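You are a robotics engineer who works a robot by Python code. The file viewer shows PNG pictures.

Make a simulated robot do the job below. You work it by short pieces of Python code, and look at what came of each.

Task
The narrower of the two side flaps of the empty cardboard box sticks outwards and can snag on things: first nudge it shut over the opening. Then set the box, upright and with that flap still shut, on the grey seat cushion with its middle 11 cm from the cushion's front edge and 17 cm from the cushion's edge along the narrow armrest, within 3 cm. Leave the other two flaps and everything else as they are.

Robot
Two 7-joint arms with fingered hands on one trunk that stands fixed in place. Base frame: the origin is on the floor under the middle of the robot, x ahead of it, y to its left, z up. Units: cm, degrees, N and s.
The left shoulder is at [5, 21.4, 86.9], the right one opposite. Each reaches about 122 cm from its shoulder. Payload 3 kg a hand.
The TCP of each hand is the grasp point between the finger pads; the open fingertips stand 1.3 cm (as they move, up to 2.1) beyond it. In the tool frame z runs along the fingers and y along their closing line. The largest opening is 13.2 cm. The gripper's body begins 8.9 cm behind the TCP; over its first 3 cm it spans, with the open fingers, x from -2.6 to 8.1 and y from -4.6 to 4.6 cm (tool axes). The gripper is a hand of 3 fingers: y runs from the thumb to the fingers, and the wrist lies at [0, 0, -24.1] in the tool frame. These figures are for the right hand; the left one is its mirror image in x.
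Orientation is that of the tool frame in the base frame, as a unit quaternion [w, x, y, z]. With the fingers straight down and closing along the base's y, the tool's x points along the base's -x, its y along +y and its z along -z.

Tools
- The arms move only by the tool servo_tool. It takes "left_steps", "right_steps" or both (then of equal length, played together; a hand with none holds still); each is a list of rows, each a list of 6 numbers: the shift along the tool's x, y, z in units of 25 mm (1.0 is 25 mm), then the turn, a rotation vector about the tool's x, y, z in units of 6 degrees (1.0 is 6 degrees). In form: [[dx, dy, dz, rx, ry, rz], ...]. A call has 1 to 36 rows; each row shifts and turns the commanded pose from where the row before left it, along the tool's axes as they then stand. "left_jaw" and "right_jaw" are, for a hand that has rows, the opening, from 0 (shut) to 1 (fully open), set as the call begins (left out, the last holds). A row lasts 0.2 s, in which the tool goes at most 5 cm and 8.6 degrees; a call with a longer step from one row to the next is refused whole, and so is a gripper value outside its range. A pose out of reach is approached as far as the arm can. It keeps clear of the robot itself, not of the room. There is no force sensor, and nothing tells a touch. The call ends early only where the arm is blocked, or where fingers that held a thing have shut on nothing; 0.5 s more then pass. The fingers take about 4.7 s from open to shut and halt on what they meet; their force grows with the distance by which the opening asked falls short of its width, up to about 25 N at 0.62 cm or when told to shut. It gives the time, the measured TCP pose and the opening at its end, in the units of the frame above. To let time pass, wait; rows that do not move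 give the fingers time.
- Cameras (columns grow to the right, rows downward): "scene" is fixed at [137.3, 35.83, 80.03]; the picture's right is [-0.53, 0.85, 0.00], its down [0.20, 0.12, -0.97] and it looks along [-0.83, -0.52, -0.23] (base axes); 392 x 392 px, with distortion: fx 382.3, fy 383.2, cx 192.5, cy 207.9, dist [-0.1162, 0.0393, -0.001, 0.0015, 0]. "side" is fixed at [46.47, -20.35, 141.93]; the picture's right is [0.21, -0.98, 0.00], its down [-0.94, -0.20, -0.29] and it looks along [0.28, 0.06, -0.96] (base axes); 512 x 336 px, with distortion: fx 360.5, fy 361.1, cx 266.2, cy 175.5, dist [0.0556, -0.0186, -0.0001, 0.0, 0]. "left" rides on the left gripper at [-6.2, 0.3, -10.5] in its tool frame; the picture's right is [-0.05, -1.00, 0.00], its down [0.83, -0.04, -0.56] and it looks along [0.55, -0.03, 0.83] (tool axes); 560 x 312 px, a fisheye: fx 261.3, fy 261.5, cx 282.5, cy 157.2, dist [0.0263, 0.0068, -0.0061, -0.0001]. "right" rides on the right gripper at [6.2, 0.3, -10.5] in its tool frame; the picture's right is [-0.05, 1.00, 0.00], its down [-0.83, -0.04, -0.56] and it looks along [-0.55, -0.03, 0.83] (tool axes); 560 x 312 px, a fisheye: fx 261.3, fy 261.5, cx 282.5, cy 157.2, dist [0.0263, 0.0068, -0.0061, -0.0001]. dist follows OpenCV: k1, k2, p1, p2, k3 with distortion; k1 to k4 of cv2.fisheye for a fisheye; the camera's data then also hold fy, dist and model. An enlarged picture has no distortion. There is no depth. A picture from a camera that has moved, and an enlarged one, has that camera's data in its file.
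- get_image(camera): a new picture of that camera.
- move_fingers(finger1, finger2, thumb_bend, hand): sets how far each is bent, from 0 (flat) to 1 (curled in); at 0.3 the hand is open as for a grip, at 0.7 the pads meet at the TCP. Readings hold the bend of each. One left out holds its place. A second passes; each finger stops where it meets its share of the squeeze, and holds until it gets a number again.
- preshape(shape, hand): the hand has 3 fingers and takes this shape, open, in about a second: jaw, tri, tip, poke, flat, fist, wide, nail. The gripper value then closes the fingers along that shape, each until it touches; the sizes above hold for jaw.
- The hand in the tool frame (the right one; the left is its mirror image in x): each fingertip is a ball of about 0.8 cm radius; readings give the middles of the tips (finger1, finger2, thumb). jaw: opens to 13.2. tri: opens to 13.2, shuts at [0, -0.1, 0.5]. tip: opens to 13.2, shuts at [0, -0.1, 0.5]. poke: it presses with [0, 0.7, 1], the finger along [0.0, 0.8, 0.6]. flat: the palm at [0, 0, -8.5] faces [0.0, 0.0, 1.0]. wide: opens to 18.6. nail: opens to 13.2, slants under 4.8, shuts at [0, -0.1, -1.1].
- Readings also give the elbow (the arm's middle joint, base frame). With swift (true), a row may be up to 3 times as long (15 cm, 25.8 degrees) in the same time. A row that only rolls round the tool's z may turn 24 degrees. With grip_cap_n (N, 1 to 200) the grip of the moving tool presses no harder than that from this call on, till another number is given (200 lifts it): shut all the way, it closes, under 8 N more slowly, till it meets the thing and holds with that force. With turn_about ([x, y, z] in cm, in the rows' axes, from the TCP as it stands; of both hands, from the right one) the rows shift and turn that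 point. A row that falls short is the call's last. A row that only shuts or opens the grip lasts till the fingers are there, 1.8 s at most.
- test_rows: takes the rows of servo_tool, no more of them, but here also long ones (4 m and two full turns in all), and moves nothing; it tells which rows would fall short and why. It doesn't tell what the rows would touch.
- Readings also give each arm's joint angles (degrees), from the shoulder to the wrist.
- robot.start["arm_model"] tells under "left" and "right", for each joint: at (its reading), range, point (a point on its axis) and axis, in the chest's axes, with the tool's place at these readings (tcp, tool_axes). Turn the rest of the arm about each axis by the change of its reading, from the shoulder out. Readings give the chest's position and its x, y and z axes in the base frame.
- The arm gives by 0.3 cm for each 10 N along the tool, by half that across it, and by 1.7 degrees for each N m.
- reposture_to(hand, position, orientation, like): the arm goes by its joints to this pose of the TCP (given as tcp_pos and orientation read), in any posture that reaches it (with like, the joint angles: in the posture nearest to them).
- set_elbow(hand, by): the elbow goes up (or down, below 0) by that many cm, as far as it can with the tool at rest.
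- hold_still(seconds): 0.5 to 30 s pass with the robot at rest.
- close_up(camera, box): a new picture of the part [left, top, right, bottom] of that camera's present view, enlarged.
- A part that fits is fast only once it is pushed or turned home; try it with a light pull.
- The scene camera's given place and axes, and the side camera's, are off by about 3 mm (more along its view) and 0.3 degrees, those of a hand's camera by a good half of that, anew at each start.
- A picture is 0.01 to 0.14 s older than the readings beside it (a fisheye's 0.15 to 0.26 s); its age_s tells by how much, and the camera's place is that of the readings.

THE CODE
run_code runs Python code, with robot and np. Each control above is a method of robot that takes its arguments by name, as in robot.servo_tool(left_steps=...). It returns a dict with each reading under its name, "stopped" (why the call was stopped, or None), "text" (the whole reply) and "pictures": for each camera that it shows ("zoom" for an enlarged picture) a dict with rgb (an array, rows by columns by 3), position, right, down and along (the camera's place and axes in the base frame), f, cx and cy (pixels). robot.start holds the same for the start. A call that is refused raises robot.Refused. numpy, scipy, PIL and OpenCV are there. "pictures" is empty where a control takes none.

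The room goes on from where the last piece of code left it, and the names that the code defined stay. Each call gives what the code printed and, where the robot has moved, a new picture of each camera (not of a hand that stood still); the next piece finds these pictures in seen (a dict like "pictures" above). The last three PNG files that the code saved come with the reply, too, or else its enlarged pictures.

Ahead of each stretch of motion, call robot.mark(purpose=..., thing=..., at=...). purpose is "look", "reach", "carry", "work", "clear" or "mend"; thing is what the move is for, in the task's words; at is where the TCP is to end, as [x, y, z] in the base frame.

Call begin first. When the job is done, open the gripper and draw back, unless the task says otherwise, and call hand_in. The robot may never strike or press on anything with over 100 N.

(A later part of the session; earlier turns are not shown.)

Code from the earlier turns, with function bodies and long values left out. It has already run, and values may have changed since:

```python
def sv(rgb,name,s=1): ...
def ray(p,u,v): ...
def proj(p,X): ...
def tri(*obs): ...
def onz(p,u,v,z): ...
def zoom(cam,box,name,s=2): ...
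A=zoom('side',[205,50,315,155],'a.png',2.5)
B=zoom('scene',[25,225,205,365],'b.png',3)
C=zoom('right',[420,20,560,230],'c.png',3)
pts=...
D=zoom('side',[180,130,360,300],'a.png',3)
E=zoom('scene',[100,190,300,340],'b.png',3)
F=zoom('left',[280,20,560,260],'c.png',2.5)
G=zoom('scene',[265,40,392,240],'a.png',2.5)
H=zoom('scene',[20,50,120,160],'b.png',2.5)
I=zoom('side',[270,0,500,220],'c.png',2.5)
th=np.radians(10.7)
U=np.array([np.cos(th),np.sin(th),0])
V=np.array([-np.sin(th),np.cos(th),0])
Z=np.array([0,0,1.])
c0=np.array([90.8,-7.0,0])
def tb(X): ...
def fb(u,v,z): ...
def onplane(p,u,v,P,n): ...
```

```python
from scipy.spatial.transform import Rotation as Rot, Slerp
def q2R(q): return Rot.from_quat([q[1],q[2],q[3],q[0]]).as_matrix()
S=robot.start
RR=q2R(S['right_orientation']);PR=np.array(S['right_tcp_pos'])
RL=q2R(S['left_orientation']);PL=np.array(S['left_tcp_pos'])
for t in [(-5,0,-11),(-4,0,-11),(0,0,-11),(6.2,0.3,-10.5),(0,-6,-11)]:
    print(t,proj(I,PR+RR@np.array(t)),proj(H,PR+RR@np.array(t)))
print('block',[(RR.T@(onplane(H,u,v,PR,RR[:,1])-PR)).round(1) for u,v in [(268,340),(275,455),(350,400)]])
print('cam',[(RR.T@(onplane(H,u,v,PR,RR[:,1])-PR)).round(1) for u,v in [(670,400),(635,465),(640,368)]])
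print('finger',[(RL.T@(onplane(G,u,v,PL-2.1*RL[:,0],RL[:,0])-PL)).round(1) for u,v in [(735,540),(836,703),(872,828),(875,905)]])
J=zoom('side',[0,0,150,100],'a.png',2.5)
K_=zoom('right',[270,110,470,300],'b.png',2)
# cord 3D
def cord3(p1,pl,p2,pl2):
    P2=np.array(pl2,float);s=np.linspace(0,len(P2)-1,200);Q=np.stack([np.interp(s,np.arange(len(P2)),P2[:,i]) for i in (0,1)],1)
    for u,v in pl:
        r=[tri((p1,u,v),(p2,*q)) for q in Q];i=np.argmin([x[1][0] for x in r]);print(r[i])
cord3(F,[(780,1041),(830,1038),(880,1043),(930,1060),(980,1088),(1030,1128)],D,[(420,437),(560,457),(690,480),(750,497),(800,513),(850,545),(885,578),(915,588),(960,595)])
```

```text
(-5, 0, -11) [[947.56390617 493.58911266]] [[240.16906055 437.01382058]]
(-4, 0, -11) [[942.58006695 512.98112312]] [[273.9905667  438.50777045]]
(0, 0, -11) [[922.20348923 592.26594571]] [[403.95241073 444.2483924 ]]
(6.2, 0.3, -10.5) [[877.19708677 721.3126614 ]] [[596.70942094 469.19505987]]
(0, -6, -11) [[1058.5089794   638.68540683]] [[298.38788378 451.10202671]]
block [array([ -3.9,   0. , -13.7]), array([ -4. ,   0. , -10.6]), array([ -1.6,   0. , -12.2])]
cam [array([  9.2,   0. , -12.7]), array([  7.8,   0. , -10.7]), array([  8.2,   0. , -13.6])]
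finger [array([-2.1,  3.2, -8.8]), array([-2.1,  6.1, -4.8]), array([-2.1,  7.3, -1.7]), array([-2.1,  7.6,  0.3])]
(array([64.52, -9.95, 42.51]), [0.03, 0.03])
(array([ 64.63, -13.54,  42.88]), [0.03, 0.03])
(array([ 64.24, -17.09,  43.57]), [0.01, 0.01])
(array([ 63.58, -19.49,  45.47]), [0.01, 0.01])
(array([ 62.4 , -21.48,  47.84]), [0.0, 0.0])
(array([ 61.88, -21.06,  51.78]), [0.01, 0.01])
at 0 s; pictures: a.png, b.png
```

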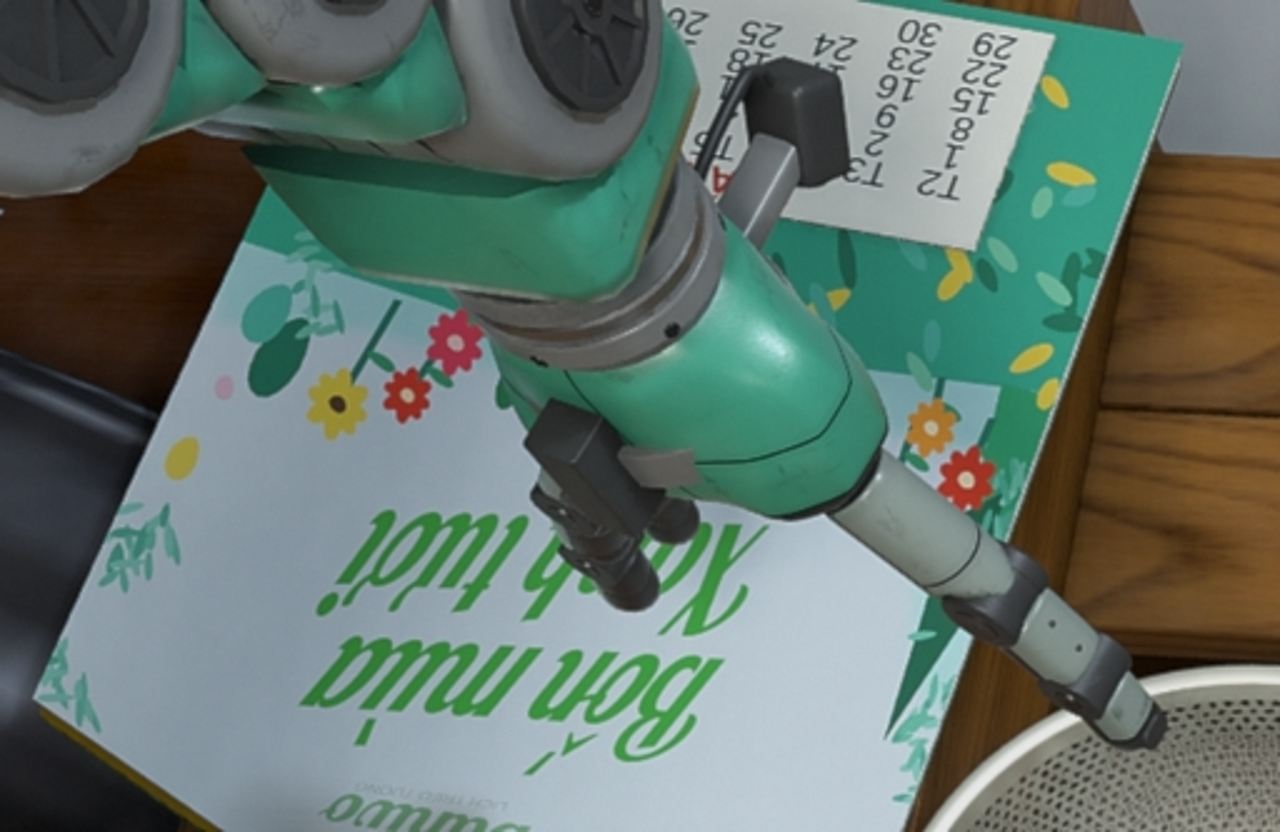

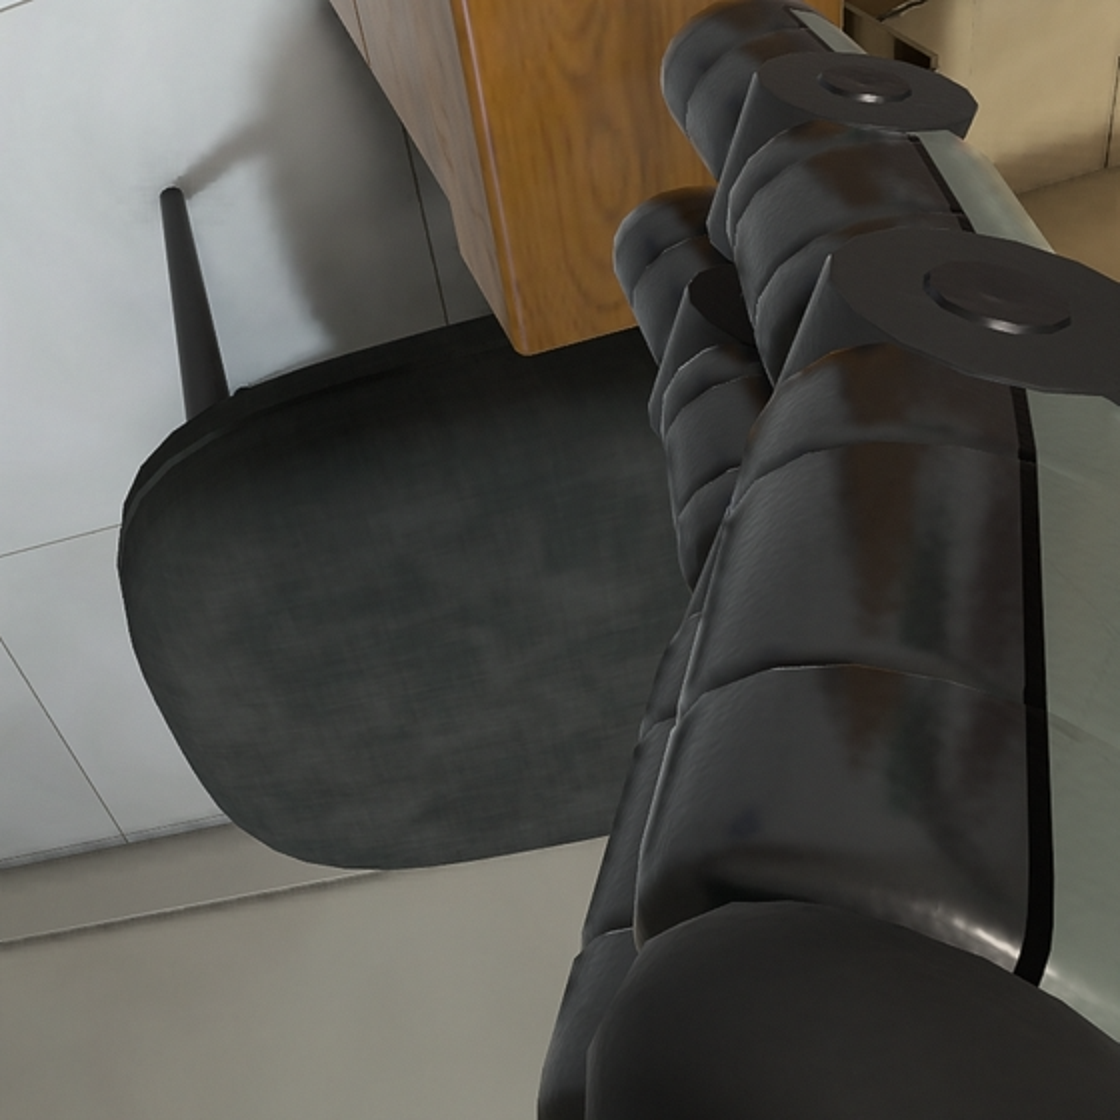

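```python
from scipy.interpolate import CubicSpline, PchipInterpolator
state=robot.start
def pose(h,s=None):
    s=s or state
    return np.array(s[h+'_tcp_pos'],float),q2R(s[h+'_orientation'])
def to_rows(P0,R0,Ps,Rs):
    rows=[];p,R=P0,R0
    for P,Q in zip(Ps,Rs):
        d=R.T@(P-p)/2.5; r=np.degrees(Rot.from_matrix(R.T@Q).as_rotvec())/6
        rows.append([float(x) for x in np.r_[d,r]]);p,R=P,Q
    return rows
def ease(n,a=0.25):
    t=(np.arange(n)+.5)/n; w=np.minimum(1,np.minimum(t,1-t)/a); return np.cumsum(w)/w.sum()
def bez(ctrl,s):
    from math import comb
    ctrl=np.array(ctrl,float);m=len(ctrl)-1;t=np.linspace(0,1,400)
    Cv=sum(comb(m,i)*((1-t)**(m-i)*t**i)[:,None]*ctrl[i] for i in range(m+1))
    L=np.r_[0,np.cumsum(np.linalg.norm(np.diff(Cv,axis=0),axis=1))];L/=L[-1]
    return np.stack([np.interp(s,L,Cv[:,i]) for i in range(3)],1)
def slerp(R0,R1,s): return Slerp([0,1],Rot.from_matrix([R0,R1]))(np.clip(s,0,1)).as_matrix()
RLg=np.stack([V,U,-Z],1)
tl=np.radians(12)
RRn=np.stack([-U,np.cos(tl)*V+np.sin(tl)*Z,np.sin(tl)*V-np.cos(tl)*Z],1)
print(np.linalg.det(RLg),np.linalg.det(RRn))
tipR=np.array([0,7.42,0.5])
def rt(v,z,u=2.0): return fb(u,v,z)-RRn@tipR
n=19;s=ease(n)
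P0,R0=pose('left');Lpre=fb(-7.15,1.2,53)
LP=bez([P0,[83.5,0,68],Lpre+[0,0,16],Lpre+[0,0,12],Lpre],s);LR=slerp(R0,RLg,s/0.8)
lrows=to_rows(P0,R0,LP,LR)
P1,R1=pose('right');Rpre=rt(-15.2,58)
RP=bez([P1,Rpre+[-2,-3,13],Rpre+[0,0,7],Rpre],s);RRs=slerp(R1,RRn,s/0.9)
rrows=to_rows(P1,R1,RP,RRs)
for i in range(n):
    print(tb(LP[i]),round(np.linalg.norm(lrows[i][:3])*2.5,1),round(np.linalg.norm(lrows[i][3:])*6,1),'|',tb(RP[i]+RRs[i]@tipR),tb(RP[i]+RRs[i]@np.array([0,-7.5,.4])))
print(robot.test_rows(left_steps=lrows,right_steps=rrows)['text'])
Lg=fb(-7.15,1.2,45.7)
ex_l=to_rows(Lpre,RLg,[Lg,Lg,Lg,Lg],[RLg]*4);ex_r=to_rows(Rpre,RRn,[rt(-14.4,52.6),rt(-10.7,54.7),rt(-6.8,52.4),rt(-6.8,51.4)],[RRn]*4)
print(robot.test_rows(left_steps=lrows+ex_l,right_steps=rrows+ex_r)['text'])
```

```text
1.0 1.0
[-1.25 32.94 67.61] 0.3 0.7 | [-22.42 -26.22  73.49] [-27.32 -40.32  73.56]
[-1.42 31.98 67.62] 1.0 2.0 | [-21.72 -25.94  73.4 ] [-26.49 -40.08  73.4 ]
[-1.72 30.39 67.65] 1.6 3.3 | [-20.54 -25.48  73.24] [-25.12 -39.68  73.11]
[-2.14 28.15 67.69] 2.3 4.6 | [-18.9  -24.83  72.99] [-23.2  -39.11  72.68]
[-2.68 25.28 67.75] 2.9 5.9 | [-16.79 -23.99  72.64] [-20.75 -38.37  72.1 ]
[-3.24 22.25 67.82] 3.1 6.2 | [-14.59 -23.1   72.22] [-18.17 -37.57  71.44]
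[-3.81 19.22 67.87] 3.1 6.2 | [-12.41 -22.21  71.74] [-15.6  -36.75  70.71]
[-4.37 16.19 67.89] 3.1 6.2 | [-10.26 -21.32  71.18] [-13.07 -35.92  69.91]
[-4.94 13.16 67.86] 3.1 6.2 | [ -8.14 -20.42  70.52] [-10.56 -35.06  69.01]
[-5.5  10.13 67.72] 3.1 6.2 | [ -6.07 -19.51  69.74] [ -8.11 -34.19  67.98]
[-6.06  7.12 67.33] 3.1 6.2 | [ -4.08 -18.61  68.79] [ -5.73 -33.3   66.79]
[-6.58  4.28 66.31] 3.1 6.2 | [ -2.21 -17.72  67.63] [ -3.47 -32.42  65.39]
[-6.96  2.26 64.07] 3.0 6.2 | [ -0.55 -16.86  66.17] [ -1.41 -31.55  63.69]
[-7.1   1.47 61.11] 3.1 4.8 | [  0.76 -16.11  64.33] [  0.29 -30.77  61.62]
[-7.14  1.25 58.19] 2.9 0.0 | [  1.53 -15.57  62.26] [  1.43 -30.2   59.32]
[-7.15  1.21 55.92] 2.3 0.0 | [  1.86 -15.31  60.44] [  1.86 -29.93  57.44]
[-7.15  1.2  54.3 ] 1.6 0.0 | [  1.98 -15.22  59.09] [  1.98 -29.84  56.09]
[-7.15  1.2  53.32] 1.0 0.0 | [  2.   -15.2   58.27] [  2.   -29.82  55.27]
[-7.15  1.2  53.  ] 0.3 0.0 | [  2.  -15.2  58. ] [  2.   -29.81  55.  ]
left hand would fall short: row 11, 12, 13, 14, 15, 16, 18 (row 11: the arm can't take that pose from this posture; short by 1.1 cm and 2.0 degrees; no clear posture reaches the last pose from here; it does with the tool turned by [3.0, -15.0, 0.0] degrees about the base axes)
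right hand would fall short: row 8, 9, 10, 11, 12, 13, 14, 15, 16, 18 (row 8: the arm can't take that pose from this posture; short by 1.0 cm and 1.0 degrees; no clear posture reaches the last pose from here)
left fingertips at the last pose, as now bent (base frame): [[91.0, -7.0, 52.4], [90.6, -4.7, 52.4], [76.1, -8.6, 52.5]]
right fingertips at the last pose, as now bent (base frame): [[94.4, -21.8, 58.0], [96.8, -21.3, 58.0], [98.3, -35.9, 55.0]]
left hand would fall short: row 11, 12, 13, 14, 15, 16, 17, 18, 19, 20, 21, 22, 23 (row 11: the arm can't take that pose from this posture; short by 1.1 cm and 2.0 degrees; no clear posture reaches the last pose from here; it does with the tool turned by [6.0, -29.0, 0.0] degrees about the base axes)
right hand would fall short: row 8, 9, 10, 11, 12, 13, 14, 15, 16, 17, 18, 19, 20, 21, 22, 23 (row 8: the arm can't take that pose from this posture; short by 1.0 cm and 1.0 degrees; no clear posture reaches the last pose from here)
left fingertips at the last pose, as now bent (base frame): [[91.0, -7.0, 45.1], [90.6, -4.7, 45.1], [76.1, -8.6, 45.2]]
right fingertips at the last pose, as now bent (base frame): [[92.9, -13.5, 51.4], [95.2, -13.1, 51.4], [96.8, -27.6, 48.4]]
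at 0 s; pictures: scene, side
```

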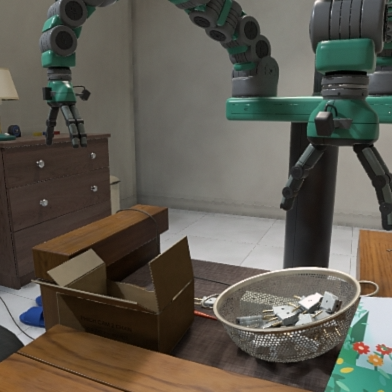

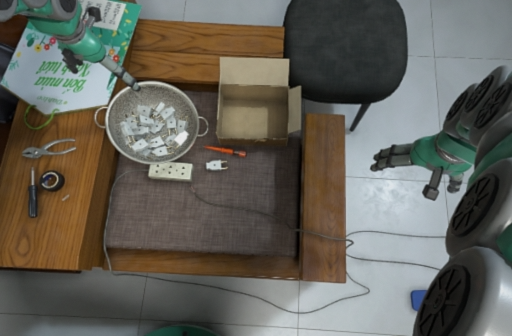

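```python
from scipy.optimize import least_squares
AM=robot.start['arm_model'];CH=np.array([0,0,95.44])
def Rx(a): c,s=np.cos(a),np.sin(a);return np.array([[1,0,0],[0,c,-s],[0,s,c]])
def Ry(a): c,s=np.cos(a),np.sin(a);return np.array([[c,0,s],[0,1,0],[-s,0,c]])
def Rz(a): c,s=np.cos(a),np.sin(a);return np.array([[c,-s,0],[s,c,0],[0,0,1]])
def fk(h,q,prm,full=False):
    m=1 if h=='left' else -1
    q=np.radians(q);L1,b,L2,c,L3,d=prm
    p=np.array([5,21.375*m,-8.5]);R=Rz(m*q[0]);P=[p.copy()];ax=[m*R[:,2]];al=[p.copy()]
    def adv(l):
        nonlocal p;p=p+R[:,2]*l;al.append(p.copy())
    for l in (8.49,7.58,7.58): adv(l);R=R@Ry(q[1])
    P.append(p);ax.append(R[:,1])
    for l in (L1,b): adv(l);R=R@Rx(-m*q[2])
    P.append(p);ax.append(-m*R[:,0])
    for l in (L2,c,c,c): adv(l);R=R@Ry(q[3])
    P.append(p);ax.append(R[:,1])
    adv(7.575);R=R@Rz(-m*q[4]);P.append(p);ax.append(-m*R[:,2])
    for l in (L3,d,d): adv(l);R=R@Ry(q[5])
    P.append(p);ax.append(R[:,1])
    adv(6);R=R@Rz(-m*q[6]);P.append(p);ax.append(-m*R[:,2])
    adv(18.135);P.append(p);R=R@Rz(m*np.pi/2*OFF[h])
    if full: return np.array(P),np.array(ax),R,np.array(al)+CH
    return p+CH,R
OFF={'left':1,'right':-1}
def res(x): return np.concatenate([(fk(h,AM[h]['at'],x,True)[0]-np.array(AM[h]['point']+[AM[h]['tcp']])).ravel() for h in AM])
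r=least_squares(res,[7.58]*6);prm=r.x;print(prm,np.abs(r.fun).max())
for h in AM:
    P,ax,R,al=fk(h,AM[h]['at'],prm,True);print(ax.round(3));print(R.T.round(3))
```

```text
[7.61910477 7.52890936 7.56903625 7.57748522 6.56180055 7.56697949] 0.015811501425261554
[[ 0.     0.     1.   ]
 [-0.024  1.     0.   ]
 [-0.06  -0.001  0.998]
 [-0.062  0.998 -0.002]
 [-0.978 -0.061  0.198]
 [-0.062  0.998 -0.   ]
 [ 0.001  0.     1.   ]]
[[-0.989  0.15   0.   ]
 [ 0.15   0.989 -0.001]
 [-0.001 -0.    -1.   ]]
[[-0.    -0.    -1.   ]
 [ 0.377  0.926  0.   ]
 [ 0.396 -0.161 -0.904]
 [ 0.3    0.953 -0.039]
 [ 0.844 -0.284 -0.455]
 [ 0.319  0.948 -0.   ]
 [ 0.    -0.    -1.   ]]
[[-0.989  0.15  -0.   ]
 [ 0.15   0.989 -0.   ]
 [ 0.    -0.    -1.   ]]
at 0 s; pictures: none, as the robot has not moved
```

```python
LIM=np.array(AM['left']['range']);WT=np.array([1,3,2,4,1,3,1.])
def ik(h,P,R,q0=None,mg=1.5,reg=2e-4):
    q0=np.array(q0 if q0 is not None else state[h+'_joint angles'],float)
    lo,hi=LIM[:,0]+mg,LIM[:,1]-mg
    def f(q):
        p,Q=fk(h,q,prm);return np.r_[p-P,np.degrees(Rot.from_matrix(R.T@Q).as_rotvec())*.5,reg*WT*(q-q0)]
    r=least_squares(f,np.clip(q0,lo+1e-3,hi-1e-3),bounds=(lo,hi),max_nfev=80)
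    return r.x.round(1),round(float(np.linalg.norm(r.fun[:6])),2)
def rax(a,deg): return Rot.from_rotvec(np.array(a)*np.radians(deg)).as_matrix()
RA=np.stack([V,U,-Z],1); RB=np.stack([-V,-U,-Z],1); RC=np.stack([-U,V,-Z],1)
Tg=np.array([55.9,-8,45.7])
for h in ('left','right'):
  for t in (0,10,15,20,25,30,40):
    print(h,t,'pick',ik(h,Lg,rax(V,-t)@RA),'place',ik(h,Tg,rax(V,-t)@RA))
for t in (10,15,20,25,30,35,40,45,55):
    print(t,'nudge',ik('right',fb(2,-21.5,52.5),rax(V,-t)@RC),ik('right',fb(2,-14,52),rax(V,-t)@RC))
```

```text
left 0 pick (array([-20. ,  35.5,  -0. ,   2. ,  -0. ,  19.4,  30.7]), 5.93) place (array([-13.9,  27.9, -13.6,  18.2,   7.5,   7.7,  44.8]), 0.0)
left 10 pick (array([-21.6,  35.5,  -0.2,   2.8,  -6.8,  16.7,  36.3]), 3.4) place (array([-17. ,  27. , -15.5,  20.7, -22.3,   3.5,  80.5]), 0.0)
left 15 pick (array([-22.6,  35.5,  -0.3,   3.4, -11.4,  15.2,  40.5]), 2.27) place (array([-11.4,  27. , -22.6,  20.7, -44.1,   3.6, 110.5]), 0.0)
left 20 pick (array([-23.5,  35.5,  -0.4,   4. , -17.3,  13.6,  46.3]), 1.28) place (array([ -4.6,  27.2, -30. ,  20. , -54.1,   5. , 128. ]), 0.0)
left 25 pick (array([-24.6,  35.5,  -0.5,   4.7, -25.3,  12.1,  54.3]), 0.44) place (array([ -4.6,  27.5, -32.1,  20.3, -68. ,   6.4, 145.7]), 0.0)
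left 30 pick (array([-18.1,  35.5,  -5.6,   5.7, -41.2,  11.2,  70.2]), 0.0) place (array([ -6.9,  27.8, -32.4,  20.9, -78.6,   8.1, 159.1]), 0.0)
left 40 pick (array([-14.5,  35.4,  -9.4,   8. , -73.9,  10.6, 104. ]), 0.0) place (array([ -7.3,  29.4, -34.5,  20.8, -83.6,  12.9, 168. ]), 0.0)
right 0 pick (array([-10.3,  35.5,  -0. ,   2.3,  -0. ,  20.1,  -0.4]), 3.4) place (array([ -1.4,  26.3, -13.5,  22.5,  26.8,   3.8,  -9.1]), 0.0)
right 10 pick (array([-10.2,  35.5,   0. ,   3.2,   0.1,  16.7,  -0.5]), 0.34) place (array([-27.6,  25.5,  15.1,  25.6,  22.9,  -3.8, -36.1]), 0.0)
right 15 pick (array([-15.9,  34.2,   3.8,   6.1,   3.6,  12.7,  -4.5]), 0.0) place (array([-26. ,  25.5,  14.3,  27. ,   8.2,  -7.1, -21.5]), 0.0)
right 20 pick (array([-20.5,  33.2,   7. ,   8.6,   8.2,   8.7, -10.3]), 0.0) place (array([-27.4,  25.6,  17.3,  28.1,   2.4, -10.2, -20.7]), 0.0)
right 25 pick (array([-23.7,  32.6,   9.3,  10.6,  17.3,   5.3, -20.6]), 0.0) place (array([-29.7,  25.8,  22.1,  28.9,  -3.3, -13.1, -23.2]), 0.0)
right 30 pick (array([-17. ,  31.8,   4.9,  13. ,  43.5,   1.2, -46. ]), 0.0) place (array([-28.7,  26.4,  21.9,  29.9,  -7.7, -16.3, -20.7]), 0.0)
right 40 pick (array([  6.6,  32.1, -12.1,  14.8,  22.9,  -5.5, -18.7]), 0.0) place (array([-29.5,  28.1,  25. ,  30.9, -17.3, -22. , -20.1]), 0.0)
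10 nudge (array([ 4.700e+00,  3.550e+01,  1.000e-01, -3.000e-01,  3.000e+00,
        1.900e+01, -1.066e+02]), 6.7) (array([-1.000e-01,  3.550e+01,  1.000e-01, -1.000e-01,  2.100e+00,
        1.900e+01, -1.015e+02]), 5.6)
15 nudge (array([ 5.100e+00,  3.550e+01,  1.000e-01,  2.000e-01,  4.900e+00,
        1.750e+01, -1.081e+02]), 5.27) (array([ 2.000e-01,  3.550e+01,  1.000e-01,  4.000e-01,  3.400e+00,
        1.740e+01, -1.026e+02]), 4.13)
20 nudge (array([   5.5,   35.5,    0.2,    0.7,    7.3,   15.8, -110.1]), 3.92) (array([ 5.000e-01,  3.550e+01,  1.000e-01,  1.000e+00,  5.200e+00,
        1.570e+01, -1.041e+02]), 2.73)
25 nudge (array([   6. ,   35.5,    0.3,    1.3,   10.4,   14. , -113. ]), 2.66) (array([   0.8,   35.5,    0.2,    1.6,    7.5,   13.8, -106.2]), 1.43)
30 nudge (array([   6.4,   35.5,    0.3,    2. ,   14.7,   12. , -117.2]), 1.52) (array([   1.2,   35.5,    0.2,    2.4,   10.9,   11.6, -109.5]), 0.25)
35 nudge (array([   6.9,   35.5,    0.4,    2.8,   21.4,    9.9, -123.8]), 0.54) (array([  10.6,   34.8,   -5.8,    4.5,    8.4,    7.9, -107.7]), 0.0)
40 nudge (array([  15.4,   35.5,   -4.8,    3.9,   24.2,    7.1, -127.5]), 0.0) (array([  16.5,   34.6,   -9.5,    6.1,    9.8,    4.4, -109.1]), 0.0)
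45 nudge (array([  18.1,   35.1,   -6.3,    5.8,   47.4,    4.3, -150.9]), 0.0) (array([  23.4,   35.1,  -13.7,    6.7,    5. ,    1.7, -105.3]), 0.0)
55 nudge (array([ 22.5,  35.4,  -8.4,   7.7, -50.8,  -4.8, -53.8]), 0.0) (array([ 26.1,  35.4, -14.7,   8.6,  -9.9,  -4.3, -91.7]), 0.0)
at 0 s; pictures: none, as the robot has not moved
```

```python
np.set_printoptions(suppress=True,precision=2)
print('armrest far out',tb(tri((I,558,432),(K_,524,354),(B,72,277))[0]))
def hand_spheres(b=0.3):
    S_=[];k=(b-.3)/.4
    ang=np.radians(np.array([35,20,8])*(1-k)+np.array([6,-24,-48])*k)
    for x,sg in((1.2,1),(-1.2,1),(0,-1)):
        p=np.array([3.15,-8.8])
        for L,a,r in zip((4.9,3.3,2.2),ang,(1.2,1.1,.85)):
            for f in(.33,.66,1): q=p+f*L*np.array([np.sin(a),np.cos(a)]);S_.append([x,sg*q[0],q[1],r])
            p=q
    for y in(-2,0,2): S_.append([0,y,-11,3])
    S_+=[[7,.3,-11.5,1.7],[-3.6,0,-12,1.8],[0,0,-16,3.2],[0,0,-22,6]]
    return np.array(S_)
def boxd(X,lo,hi): return np.linalg.norm(np.maximum(0,np.maximum(np.array(lo)-X,X-np.array(hi))),axis=1)
def clear(P,R,b=.3):
    S_=hand_spheres(b);X=np.array([tb(P+R@s[:3]) for s in S_])
    return [round(float((boxd(X,lo,hi)-S_[:,3]).min()),1) for lo,hi in [((-46,-24.7,0),(-2.2,-14.1,54.3)),((-7.4,8.2,51),(7.3,9.9,59.3)),((-7.2,-12.8,51.3),(6,-9.6,54.2)),((7.1,-9.8,42),(13,9.8,56))]]
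Rn=rax(V,-42)@RC;f1=np.array([1.2,7.42,.52])
def rt(v,z,u=2.3): return fb(u,v,z)-Rn@f1
P1,R1=pose('right');Rpre=rt(-14.9,52.3)
n=16;s=ease(n)
RP=bez([P1,Rpre+[-8,-4,17],Rpre+[-3,-1,8],Rpre],s);RRs=slerp(R1,Rn,s/0.85)
rrows=to_rows(P1,R1,RP,RRs);q=None
for i in range(n):
    q,e=ik('right',RP[i],RRs[i],q,mg=1)
    print(tb(RP[i]+RRs[i]@f1),round(np.linalg.norm(rrows[i][:3])*2.5,1),round(np.linalg.norm(rrows[i][3:])*6,1),clear(RP[i],RRs[i]),q,e)
ex=to_rows(Rpre,Rn,[rt(-13.5,52.3),rt(-10.7,54.5),rt(-6.8,52.4),rt(-6.8,51.6)],[Rn]*4)
print(robot.test_rows(right_steps=rrows+ex)['text'])
```

```text
armrest far out [ -2.78 -24.57  54.08]
[-23.46 -25.75  73.43] 0.4 0.6 [18.3, 39.1, 26.7, 36.4] [  22.    21.6   -2.6   13.1    2.7   20.7 -100.2] 0.0
[-22.45 -25.26  73.22] 1.2 1.7 [18.1, 38.3, 25.8, 35.3] [  21.6   21.6   -2.7   13.2    3.3   20.1 -100.6] 0.0
[-20.78 -24.46  72.83] 2.0 2.8 [17.7, 36.9, 24.4, 33.5] [  20.9   21.7   -2.8   13.3    4.5   19.  -101.4] 0.0
[-18.45 -23.34  72.17] 2.8 3.9 [17.1, 35.0, 22.4, 31.0] [  19.9   22.    -2.9   13.4    6.1   17.5 -102.8] 0.0
[-15.83 -22.09  71.26] 3.2 4.5 [16.1, 32.8, 20.3, 28.2] [  18.8   22.4   -3.    13.5    8.    15.7 -104.7] 0.0
[-13.24 -20.89  70.16] 3.2 4.5 [15.0, 30.8, 18.1, 25.3] [  17.7   23.    -3.1   13.4   10.2   14.  -107. ] 0.0
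[-10.73 -19.73  68.84] 3.2 4.5 [13.7, 28.9, 15.8, 22.4] [  16.8   23.7   -3.2   13.2   12.9   12.2 -110. ] 0.0
[ -8.31 -18.65  67.26] 3.2 4.5 [12.1, 27.2, 13.5, 19.4] [  16.2   24.6   -3.4   12.9   16.4   10.5 -113.9] 0.0
[ -6.02 -17.66  65.4 ] 3.2 4.5 [10.3, 25.7, 11.4, 16.5] [  16.1   25.7   -4.    12.5   21.     8.8 -119. ] 0.0
[ -3.91 -16.79  63.24] 3.2 4.5 [8.1, 24.5, 9.1, 13.5] [  17.5   27.1   -5.4   11.7   27.     7.2 -125.1] 0.0
[ -2.04 -16.07  60.78] 3.2 4.5 [5.7, 23.5, 6.5, 10.7] [  20.9   28.8   -8.    10.6   32.7    5.9 -131.1] 0.0
[ -0.42 -15.52  58.06] 3.2 4.5 [3.3, 22.9, 3.9, 8.1] [  24.8   31.   -10.6    8.8   35.9    4.8 -136.2] 0.0
[  0.87 -15.17  55.59] 2.8 0.9 [2.2, 22.5, 1.9, 6.3] [  21.2   32.8   -8.2    7.    33.7    5.3 -136.1] 0.0
[  1.7  -15.    53.78] 2.0 0.0 [1.5, 22.4, 1.4, 5.5] [  17.4   34.2   -5.7    5.4   31.5    6.1 -134.6] 0.0
[  2.15 -14.92  52.67] 1.2 0.0 [1.1, 22.3, 1.3, 5.2] [  15.    35.2   -4.2    4.1   30.2    6.8 -133.4] 0.0
[  2.3 -14.9  52.3] 0.4 0.0 [0.9, 22.3, 1.3, 5.1] [  14.3   35.5   -3.7    3.7   29.8    7.  -133. ] 0.0
every row is in reach
right fingertips at the last pose, as now bent (base frame): [[94.3, -13.3, 51.6], [96.1, -12.9, 53.2], [97.9, -27.7, 52.5]]
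at 0 s; pictures: scene, side
```

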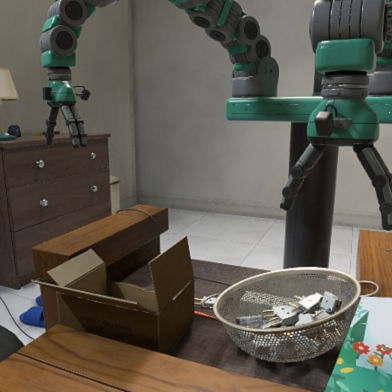

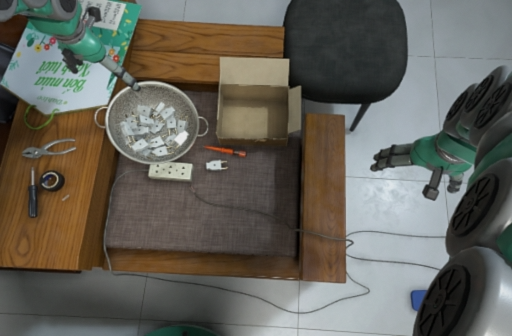

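```python
def rt(v,z,u=2.8): return fb(u,v,z)-Rn@f1
Rpre=rt(-14.8,52.5)
RP=bez([P1,Rpre+[-8,-4,17],Rpre+[-2.5,-1,8],Rpre],s);RRs=slerp(R1,Rn,s/0.85)
rrows=to_rows(P1,R1,RP,RRs)
print([clear(p,r)[0] for p,r in zip(RP,RRs)])
t=robot.test_rows(right_steps=rrows)['text'];print(t)
def tips(h='right'):
    P,R=pose(h);return [tb(P+R@np.array(x)) for x in state[h+'_fingertips']]
if t.startswith('every'):
    robot.mark(purpose='reach',thing='narrower side flap of the cardboard box',at=[float(x) for x in Rpre])
    state=robot.servo_tool(right_steps=rrows);print(state['text']);cmd=(Rpre,Rn)
    print(tips(),Rpre)
    A1=zoom('side',[205,50,315,155],'a.png',2.5)
    B1=zoom('scene',[25,225,205,365],'b.png',3)
```

```text
[18.3, 18.1, 17.7, 17.1, 16.3, 15.2, 13.9, 12.4, 10.6, 8.4, 6.0, 3.9, 2.8, 2.0, 1.6, 1.4]
every row is in reach
right fingertips at the last pose, as now bent (base frame): [[96.3, -21.0, 52.5], [98.1, -20.7, 54.1], [99.9, -35.5, 53.4]]
t: 3.8
left_tcp_pos: [83.45, 25.46, 67.59]
left_orientation: [0.0, 0.075, 0.997, 0.0]
left_grip_width: 13.17
left_shape: jaw
left_bend: [0.3, 0.3, 0.3]
left_fingertips: [[-1.26, 7.38, 0.54], [1.14, 7.36, 0.54], [0.02, -7.5, 0.43]]
left_joint angles: [1.3, 28.8, 1.1, 3.7, -0.1, 26.2, 77.8]
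left_elbow: [60.72, 24.03, 105.94]
right_tcp_pos: [98.18, -28.18, 53.67]
right_orientation: [0.357, -0.086, 0.93, 0.032]
right_grip_width: 13.19
right_shape: jaw
right_bend: [0.3, 0.3, 0.3]
right_fingertips: [[1.2, 7.42, 0.56], [-1.23, 7.43, 0.46], [-0.03, -7.56, 0.35]]
right_joint angles: [16.0, 36.1, -5.0, 2.7, 23.6, 7.6, -127.0]
right_elbow: [58.15, -30.44, 88.01]
right joints allow a turn about the tool's z of: [310.0, -50.0]
chest position: [-0.02, 0.06, 95.44]
chest axes: [[1.0, 0.0, 0.0], [0.0, 1.0, 0.0], [0.0, 0.0, 1.0]]
[array([  2.82, -14.76,  52.44]), array([  4.56, -14.75,  54.14]), array([  3.55, -29.74,  53.44])] [ 98.21 -28.21  53.69]
at 4 s; pictures: scene, right, side, a.png, b.png
```

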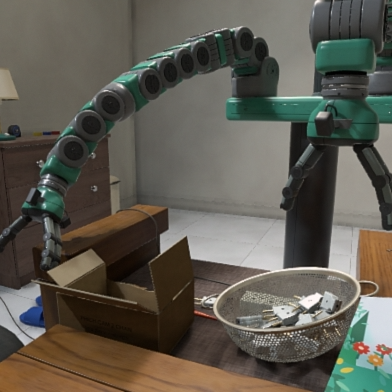

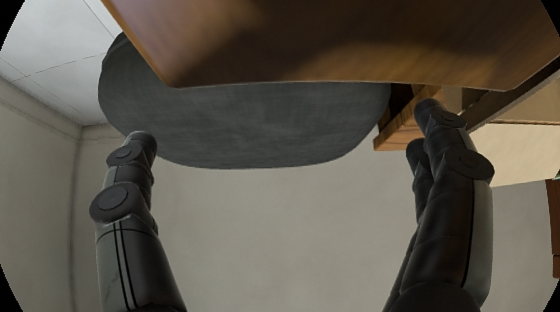

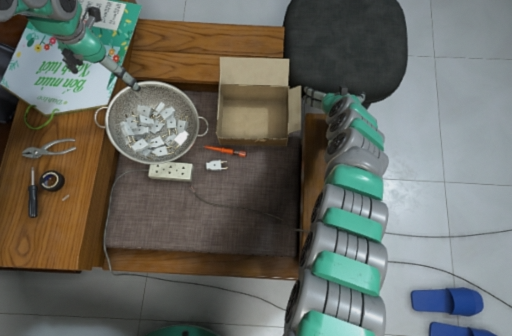

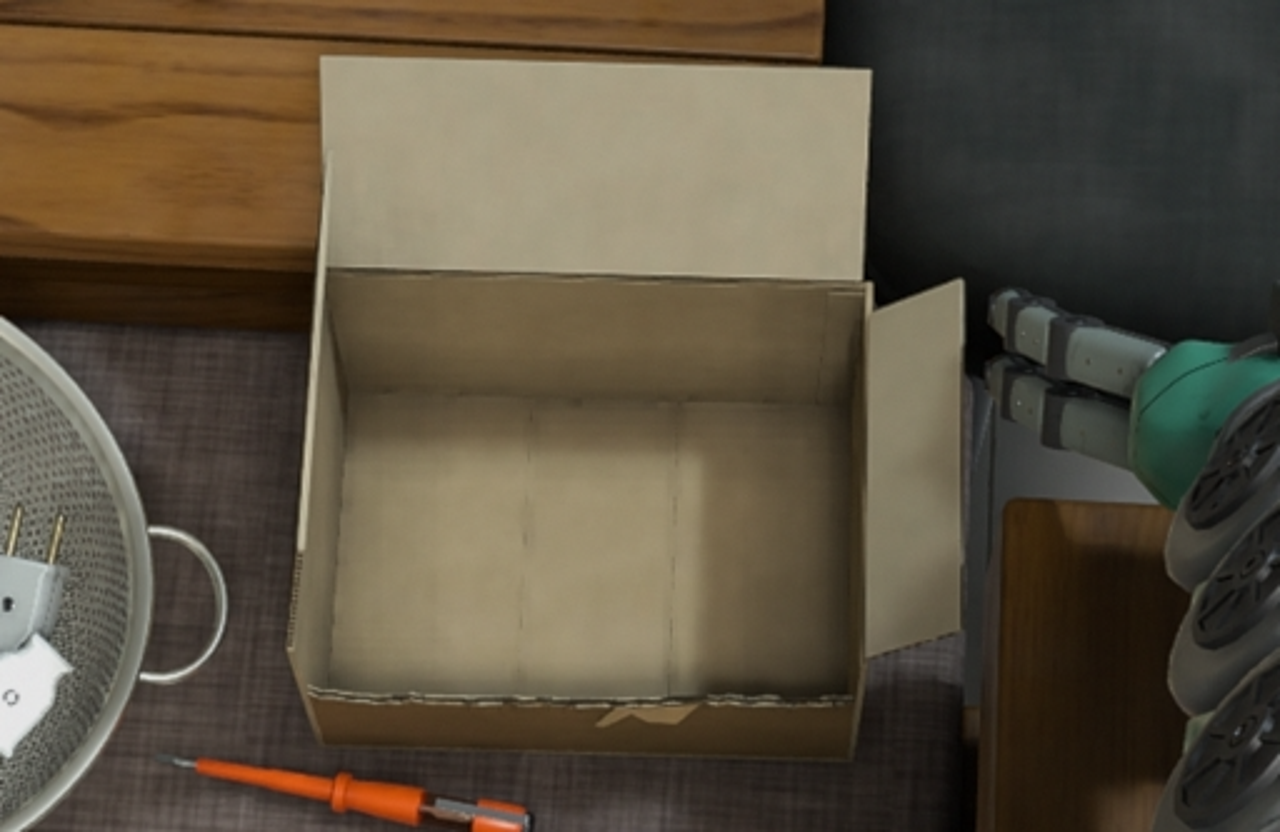

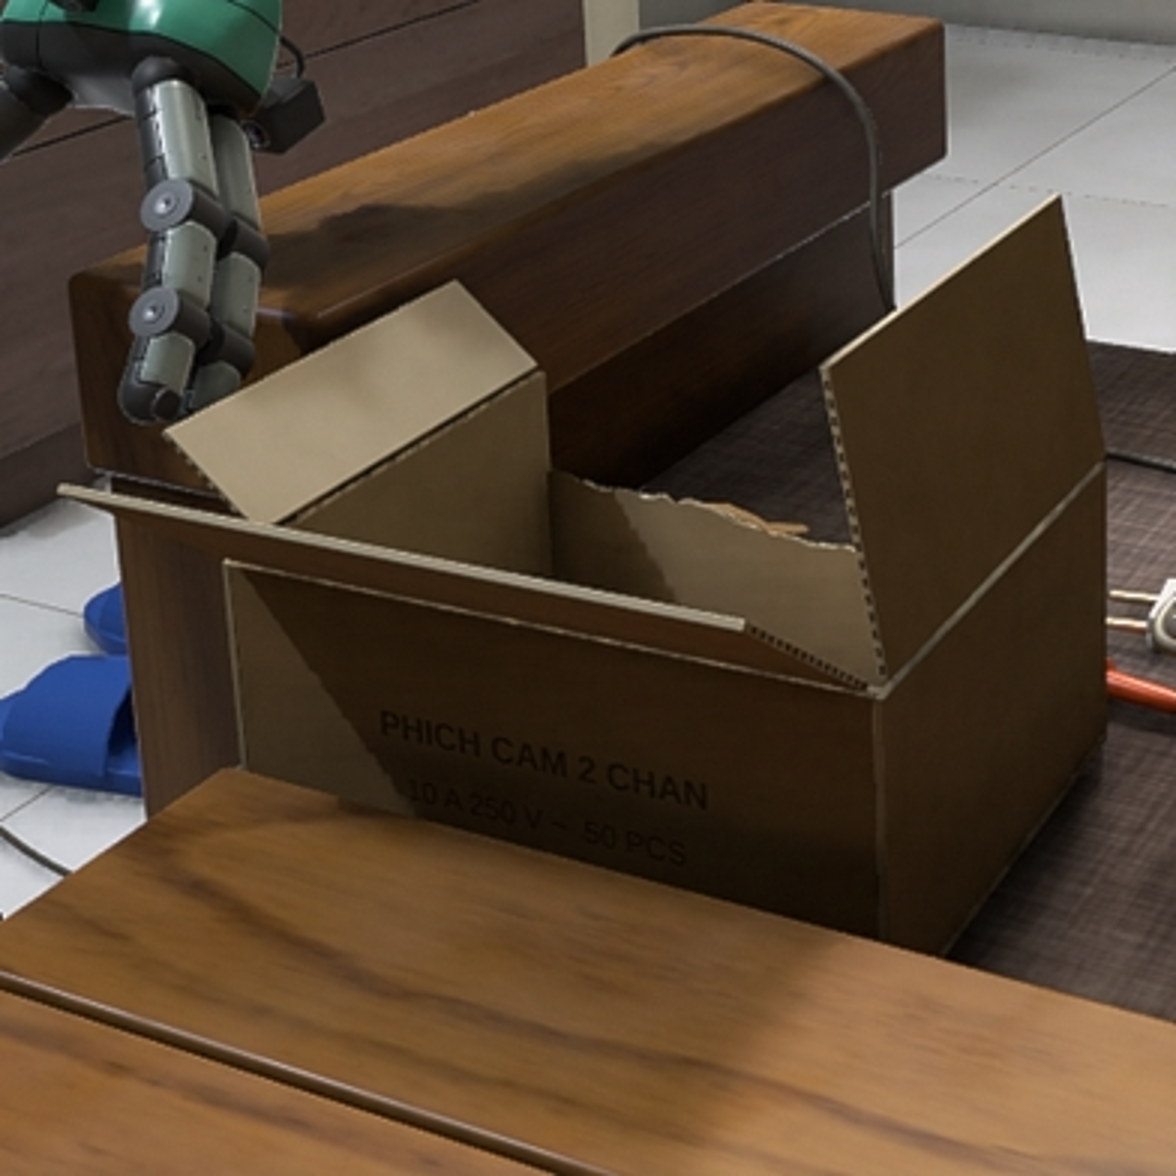

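```python
P,R=pose('right');X=P+R@np.array(state['right_fingertips'][1])
print(proj(A1,X),proj(B1,X),tb(tri((A1,1012,311),(B1,150,392))[0]),tb(X))
def arc(phi,r=3.1):
    a=np.radians(phi)
    if phi<0: return (-9.7+4*np.sin(a)-0.97, 51.5+4*np.cos(a)-0.9+0.6*phi/50)
    return (-9.7+r*np.sin(a)-0.97*np.cos(a), 51.5+r*np.cos(a)+0.97*np.sin(a))
def go(Ps,Rs,test=True,**kw):
    global state,cmd
    rows=to_rows(*cmd,Ps,Rs)
    if test:
        t=robot.test_rows(right_steps=rows)['text']
        if not t.startswith('every'): print(t);return False
    state=robot.servo_tool(right_steps=rows,**kw);cmd=(np.array(Ps[-1]),np.array(Rs[-1]))
    P,R=pose('right')
    print('stopped',state['stopped'],'t',state['t'],'err',P-cmd[0],np.degrees(Rot.from_matrix(cmd[1].T@R).as_rotvec()),'w',state['right_grip_width'],state['right_joint angles']);print(tips())
    return True
way=[(-14.4,52.5)]+[arc(p) for p in (-50,-42,-34,-26,-18,-10)]
print(way)
robot.mark(purpose='work',thing='narrower side flap of the cardboard box',at=[float(x) for x in rt(*arc(90))])
go([rt(*w) for w in way],[Rn]*len(way))
A1=zoom('side',[205,50,315,155],'a.png',2.5)
B1=zoom('scene',[25,225,205,365],'b.png',3)
```

```text
[[1017.05  318.03]] [[136.82 398.38]] [  4.56 -14.44  54.42] [  4.56 -14.75  54.14]
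[(-14.4, 52.5), (np.float64(-13.734177772475912), np.float64(52.57115043874616)), (np.float64(-13.346522425435433), np.float64(53.06857930190958)), (np.float64(-12.906771613882988), np.float64(53.508150290220165)), (np.float64(-12.42348458715631), np.float64(53.883176185196675)), (np.float64(-11.90606797749979), np.float64(54.188226065180615)), (np.float64(-11.364592710667722), np.float64(54.41923101204883))]
stopped None t 5.6 err [ 0.12 -0.    0.02] [ 0.16 -0.13 -0.06] w 13.19 [15.9, 33.9, -6.8, 5.7, 24.2, 5.5, -125.1]
[array([  2.95, -11.39,  54.39]), array([  4.69, -11.38,  56.09]), array([  3.71, -26.37,  55.41])]
at 6 s; pictures: scene, right, side, a.png, b.png
```

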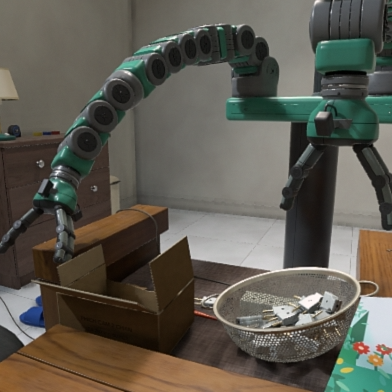

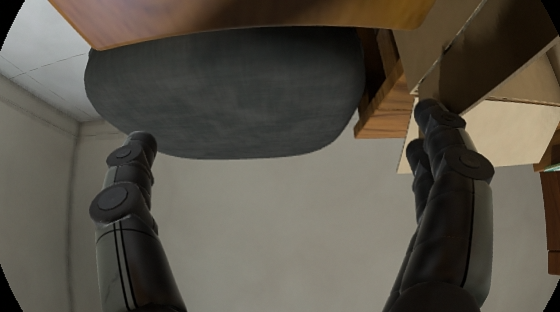

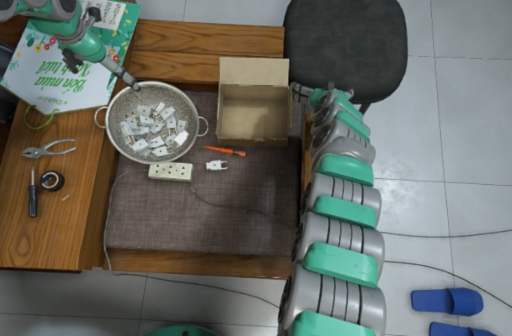

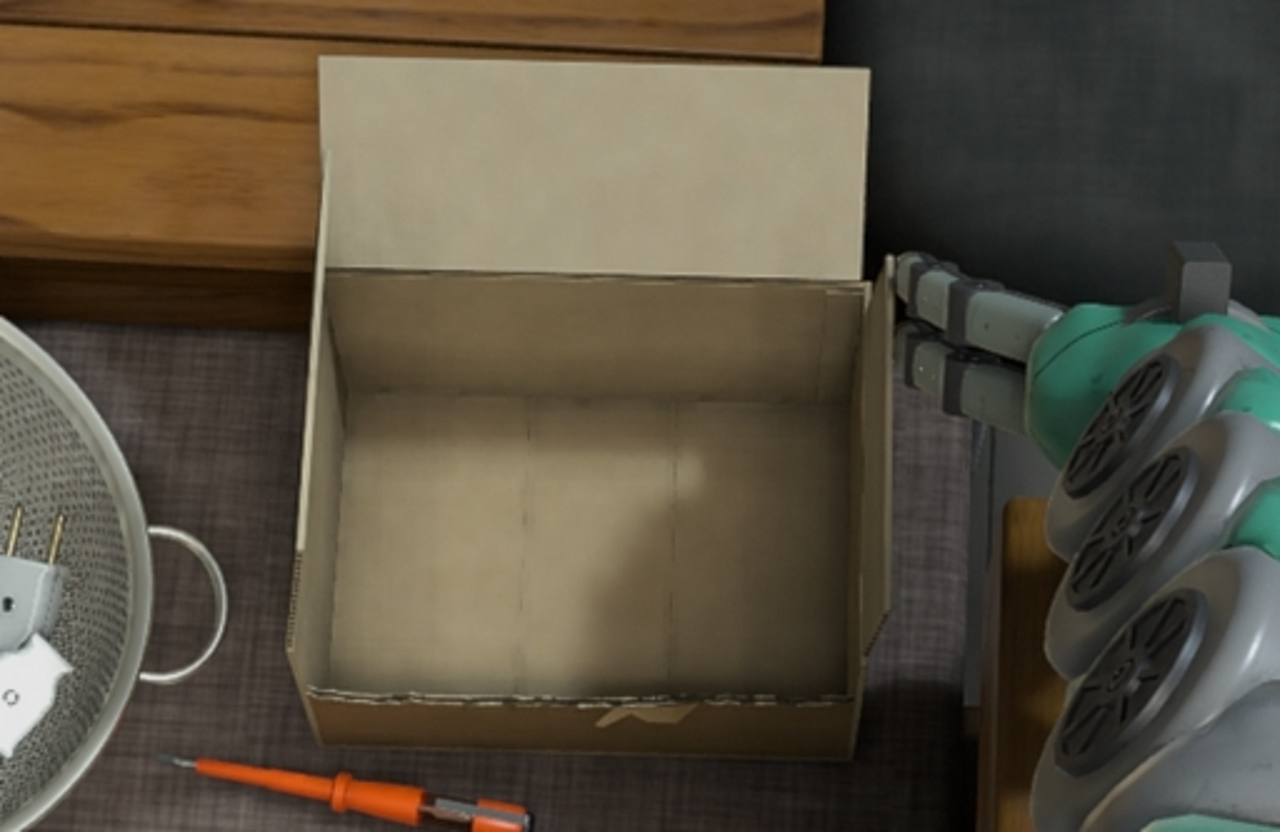

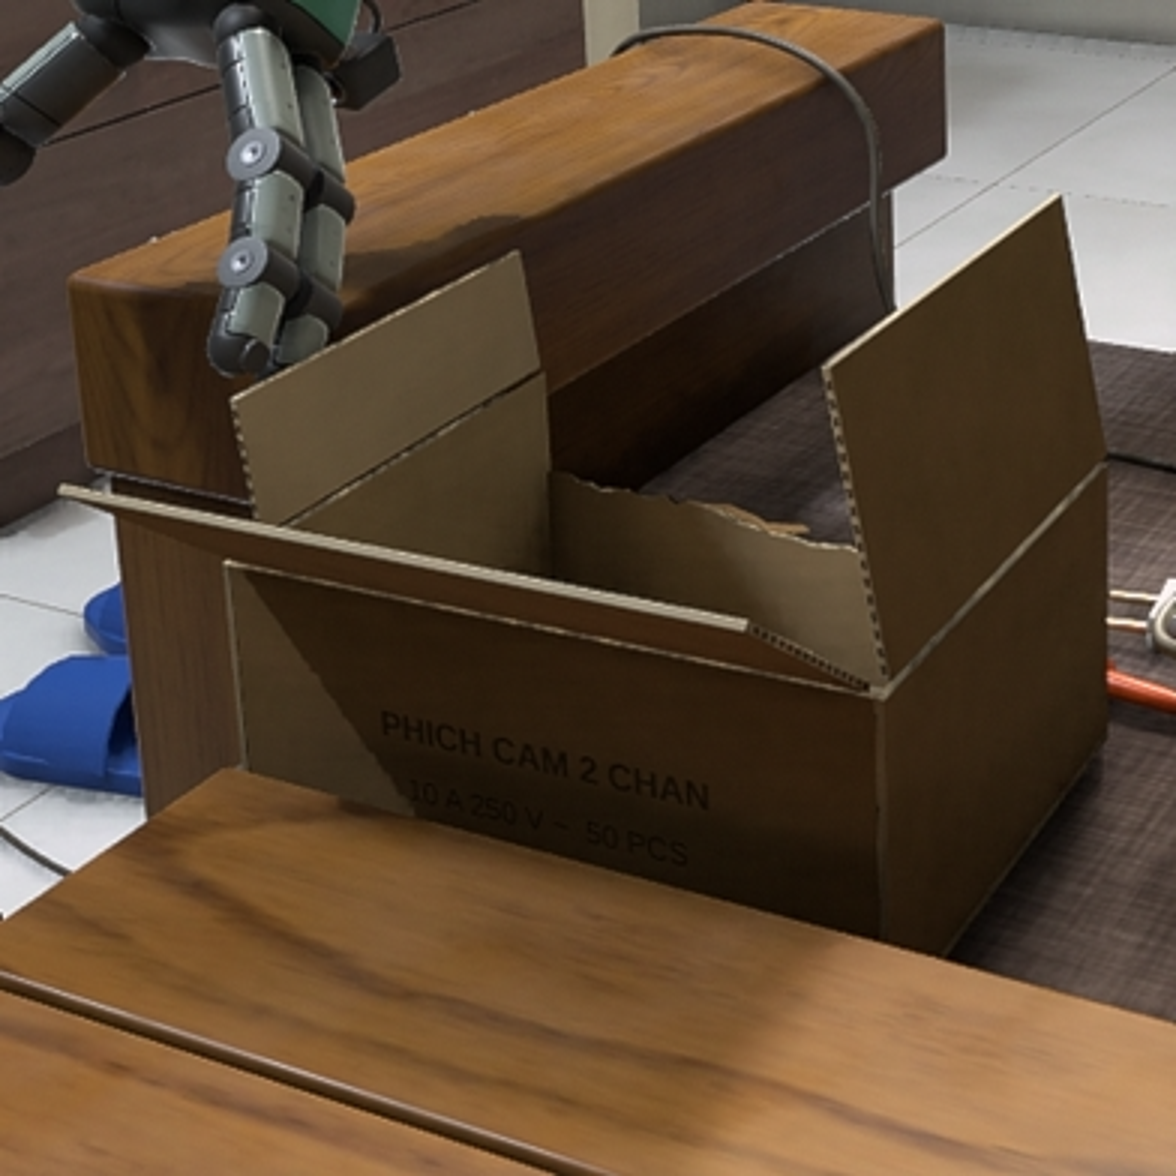

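```python
print(tb(tri((A1,890,256),(B1,234,400))[0]),tb(tri((A1,887,611),(B1,519,250))[0]))
way=[arc(p,3.0) for p in (0,12,24,36,48,60,71,80,86)]
print([clear(rt(*w),Rn)[0] for w in way])
go([rt(*w) for w in way],[Rn]*len(way))
A1=zoom('side',[205,50,315,155],'a.png',2.5)
B1=zoom('scene',[25,225,205,365],'b.png',3)
```

```text
[  5.99 -10.19  55.36] [ -7.12 -10.16  55.44]
[3.5, 3.7, 3.7, 3.5, 3.3, 2.9, 2.5, 2.0, 1.7]
stopped None t 7.8 err [-0.    0.08  0.03] [ 0.05 -0.04 -0.02] w 13.2 [11.6, 33.8, -6.3, 6.6, 23.2, 4.0, -121.9]
[array([ 2.84, -6.7 , 52.67]), array([ 4.58, -6.69, 54.38]), array([  3.61, -21.68,  53.67])]
at 8 s; pictures: scene, right, side, a.png, b.png
```

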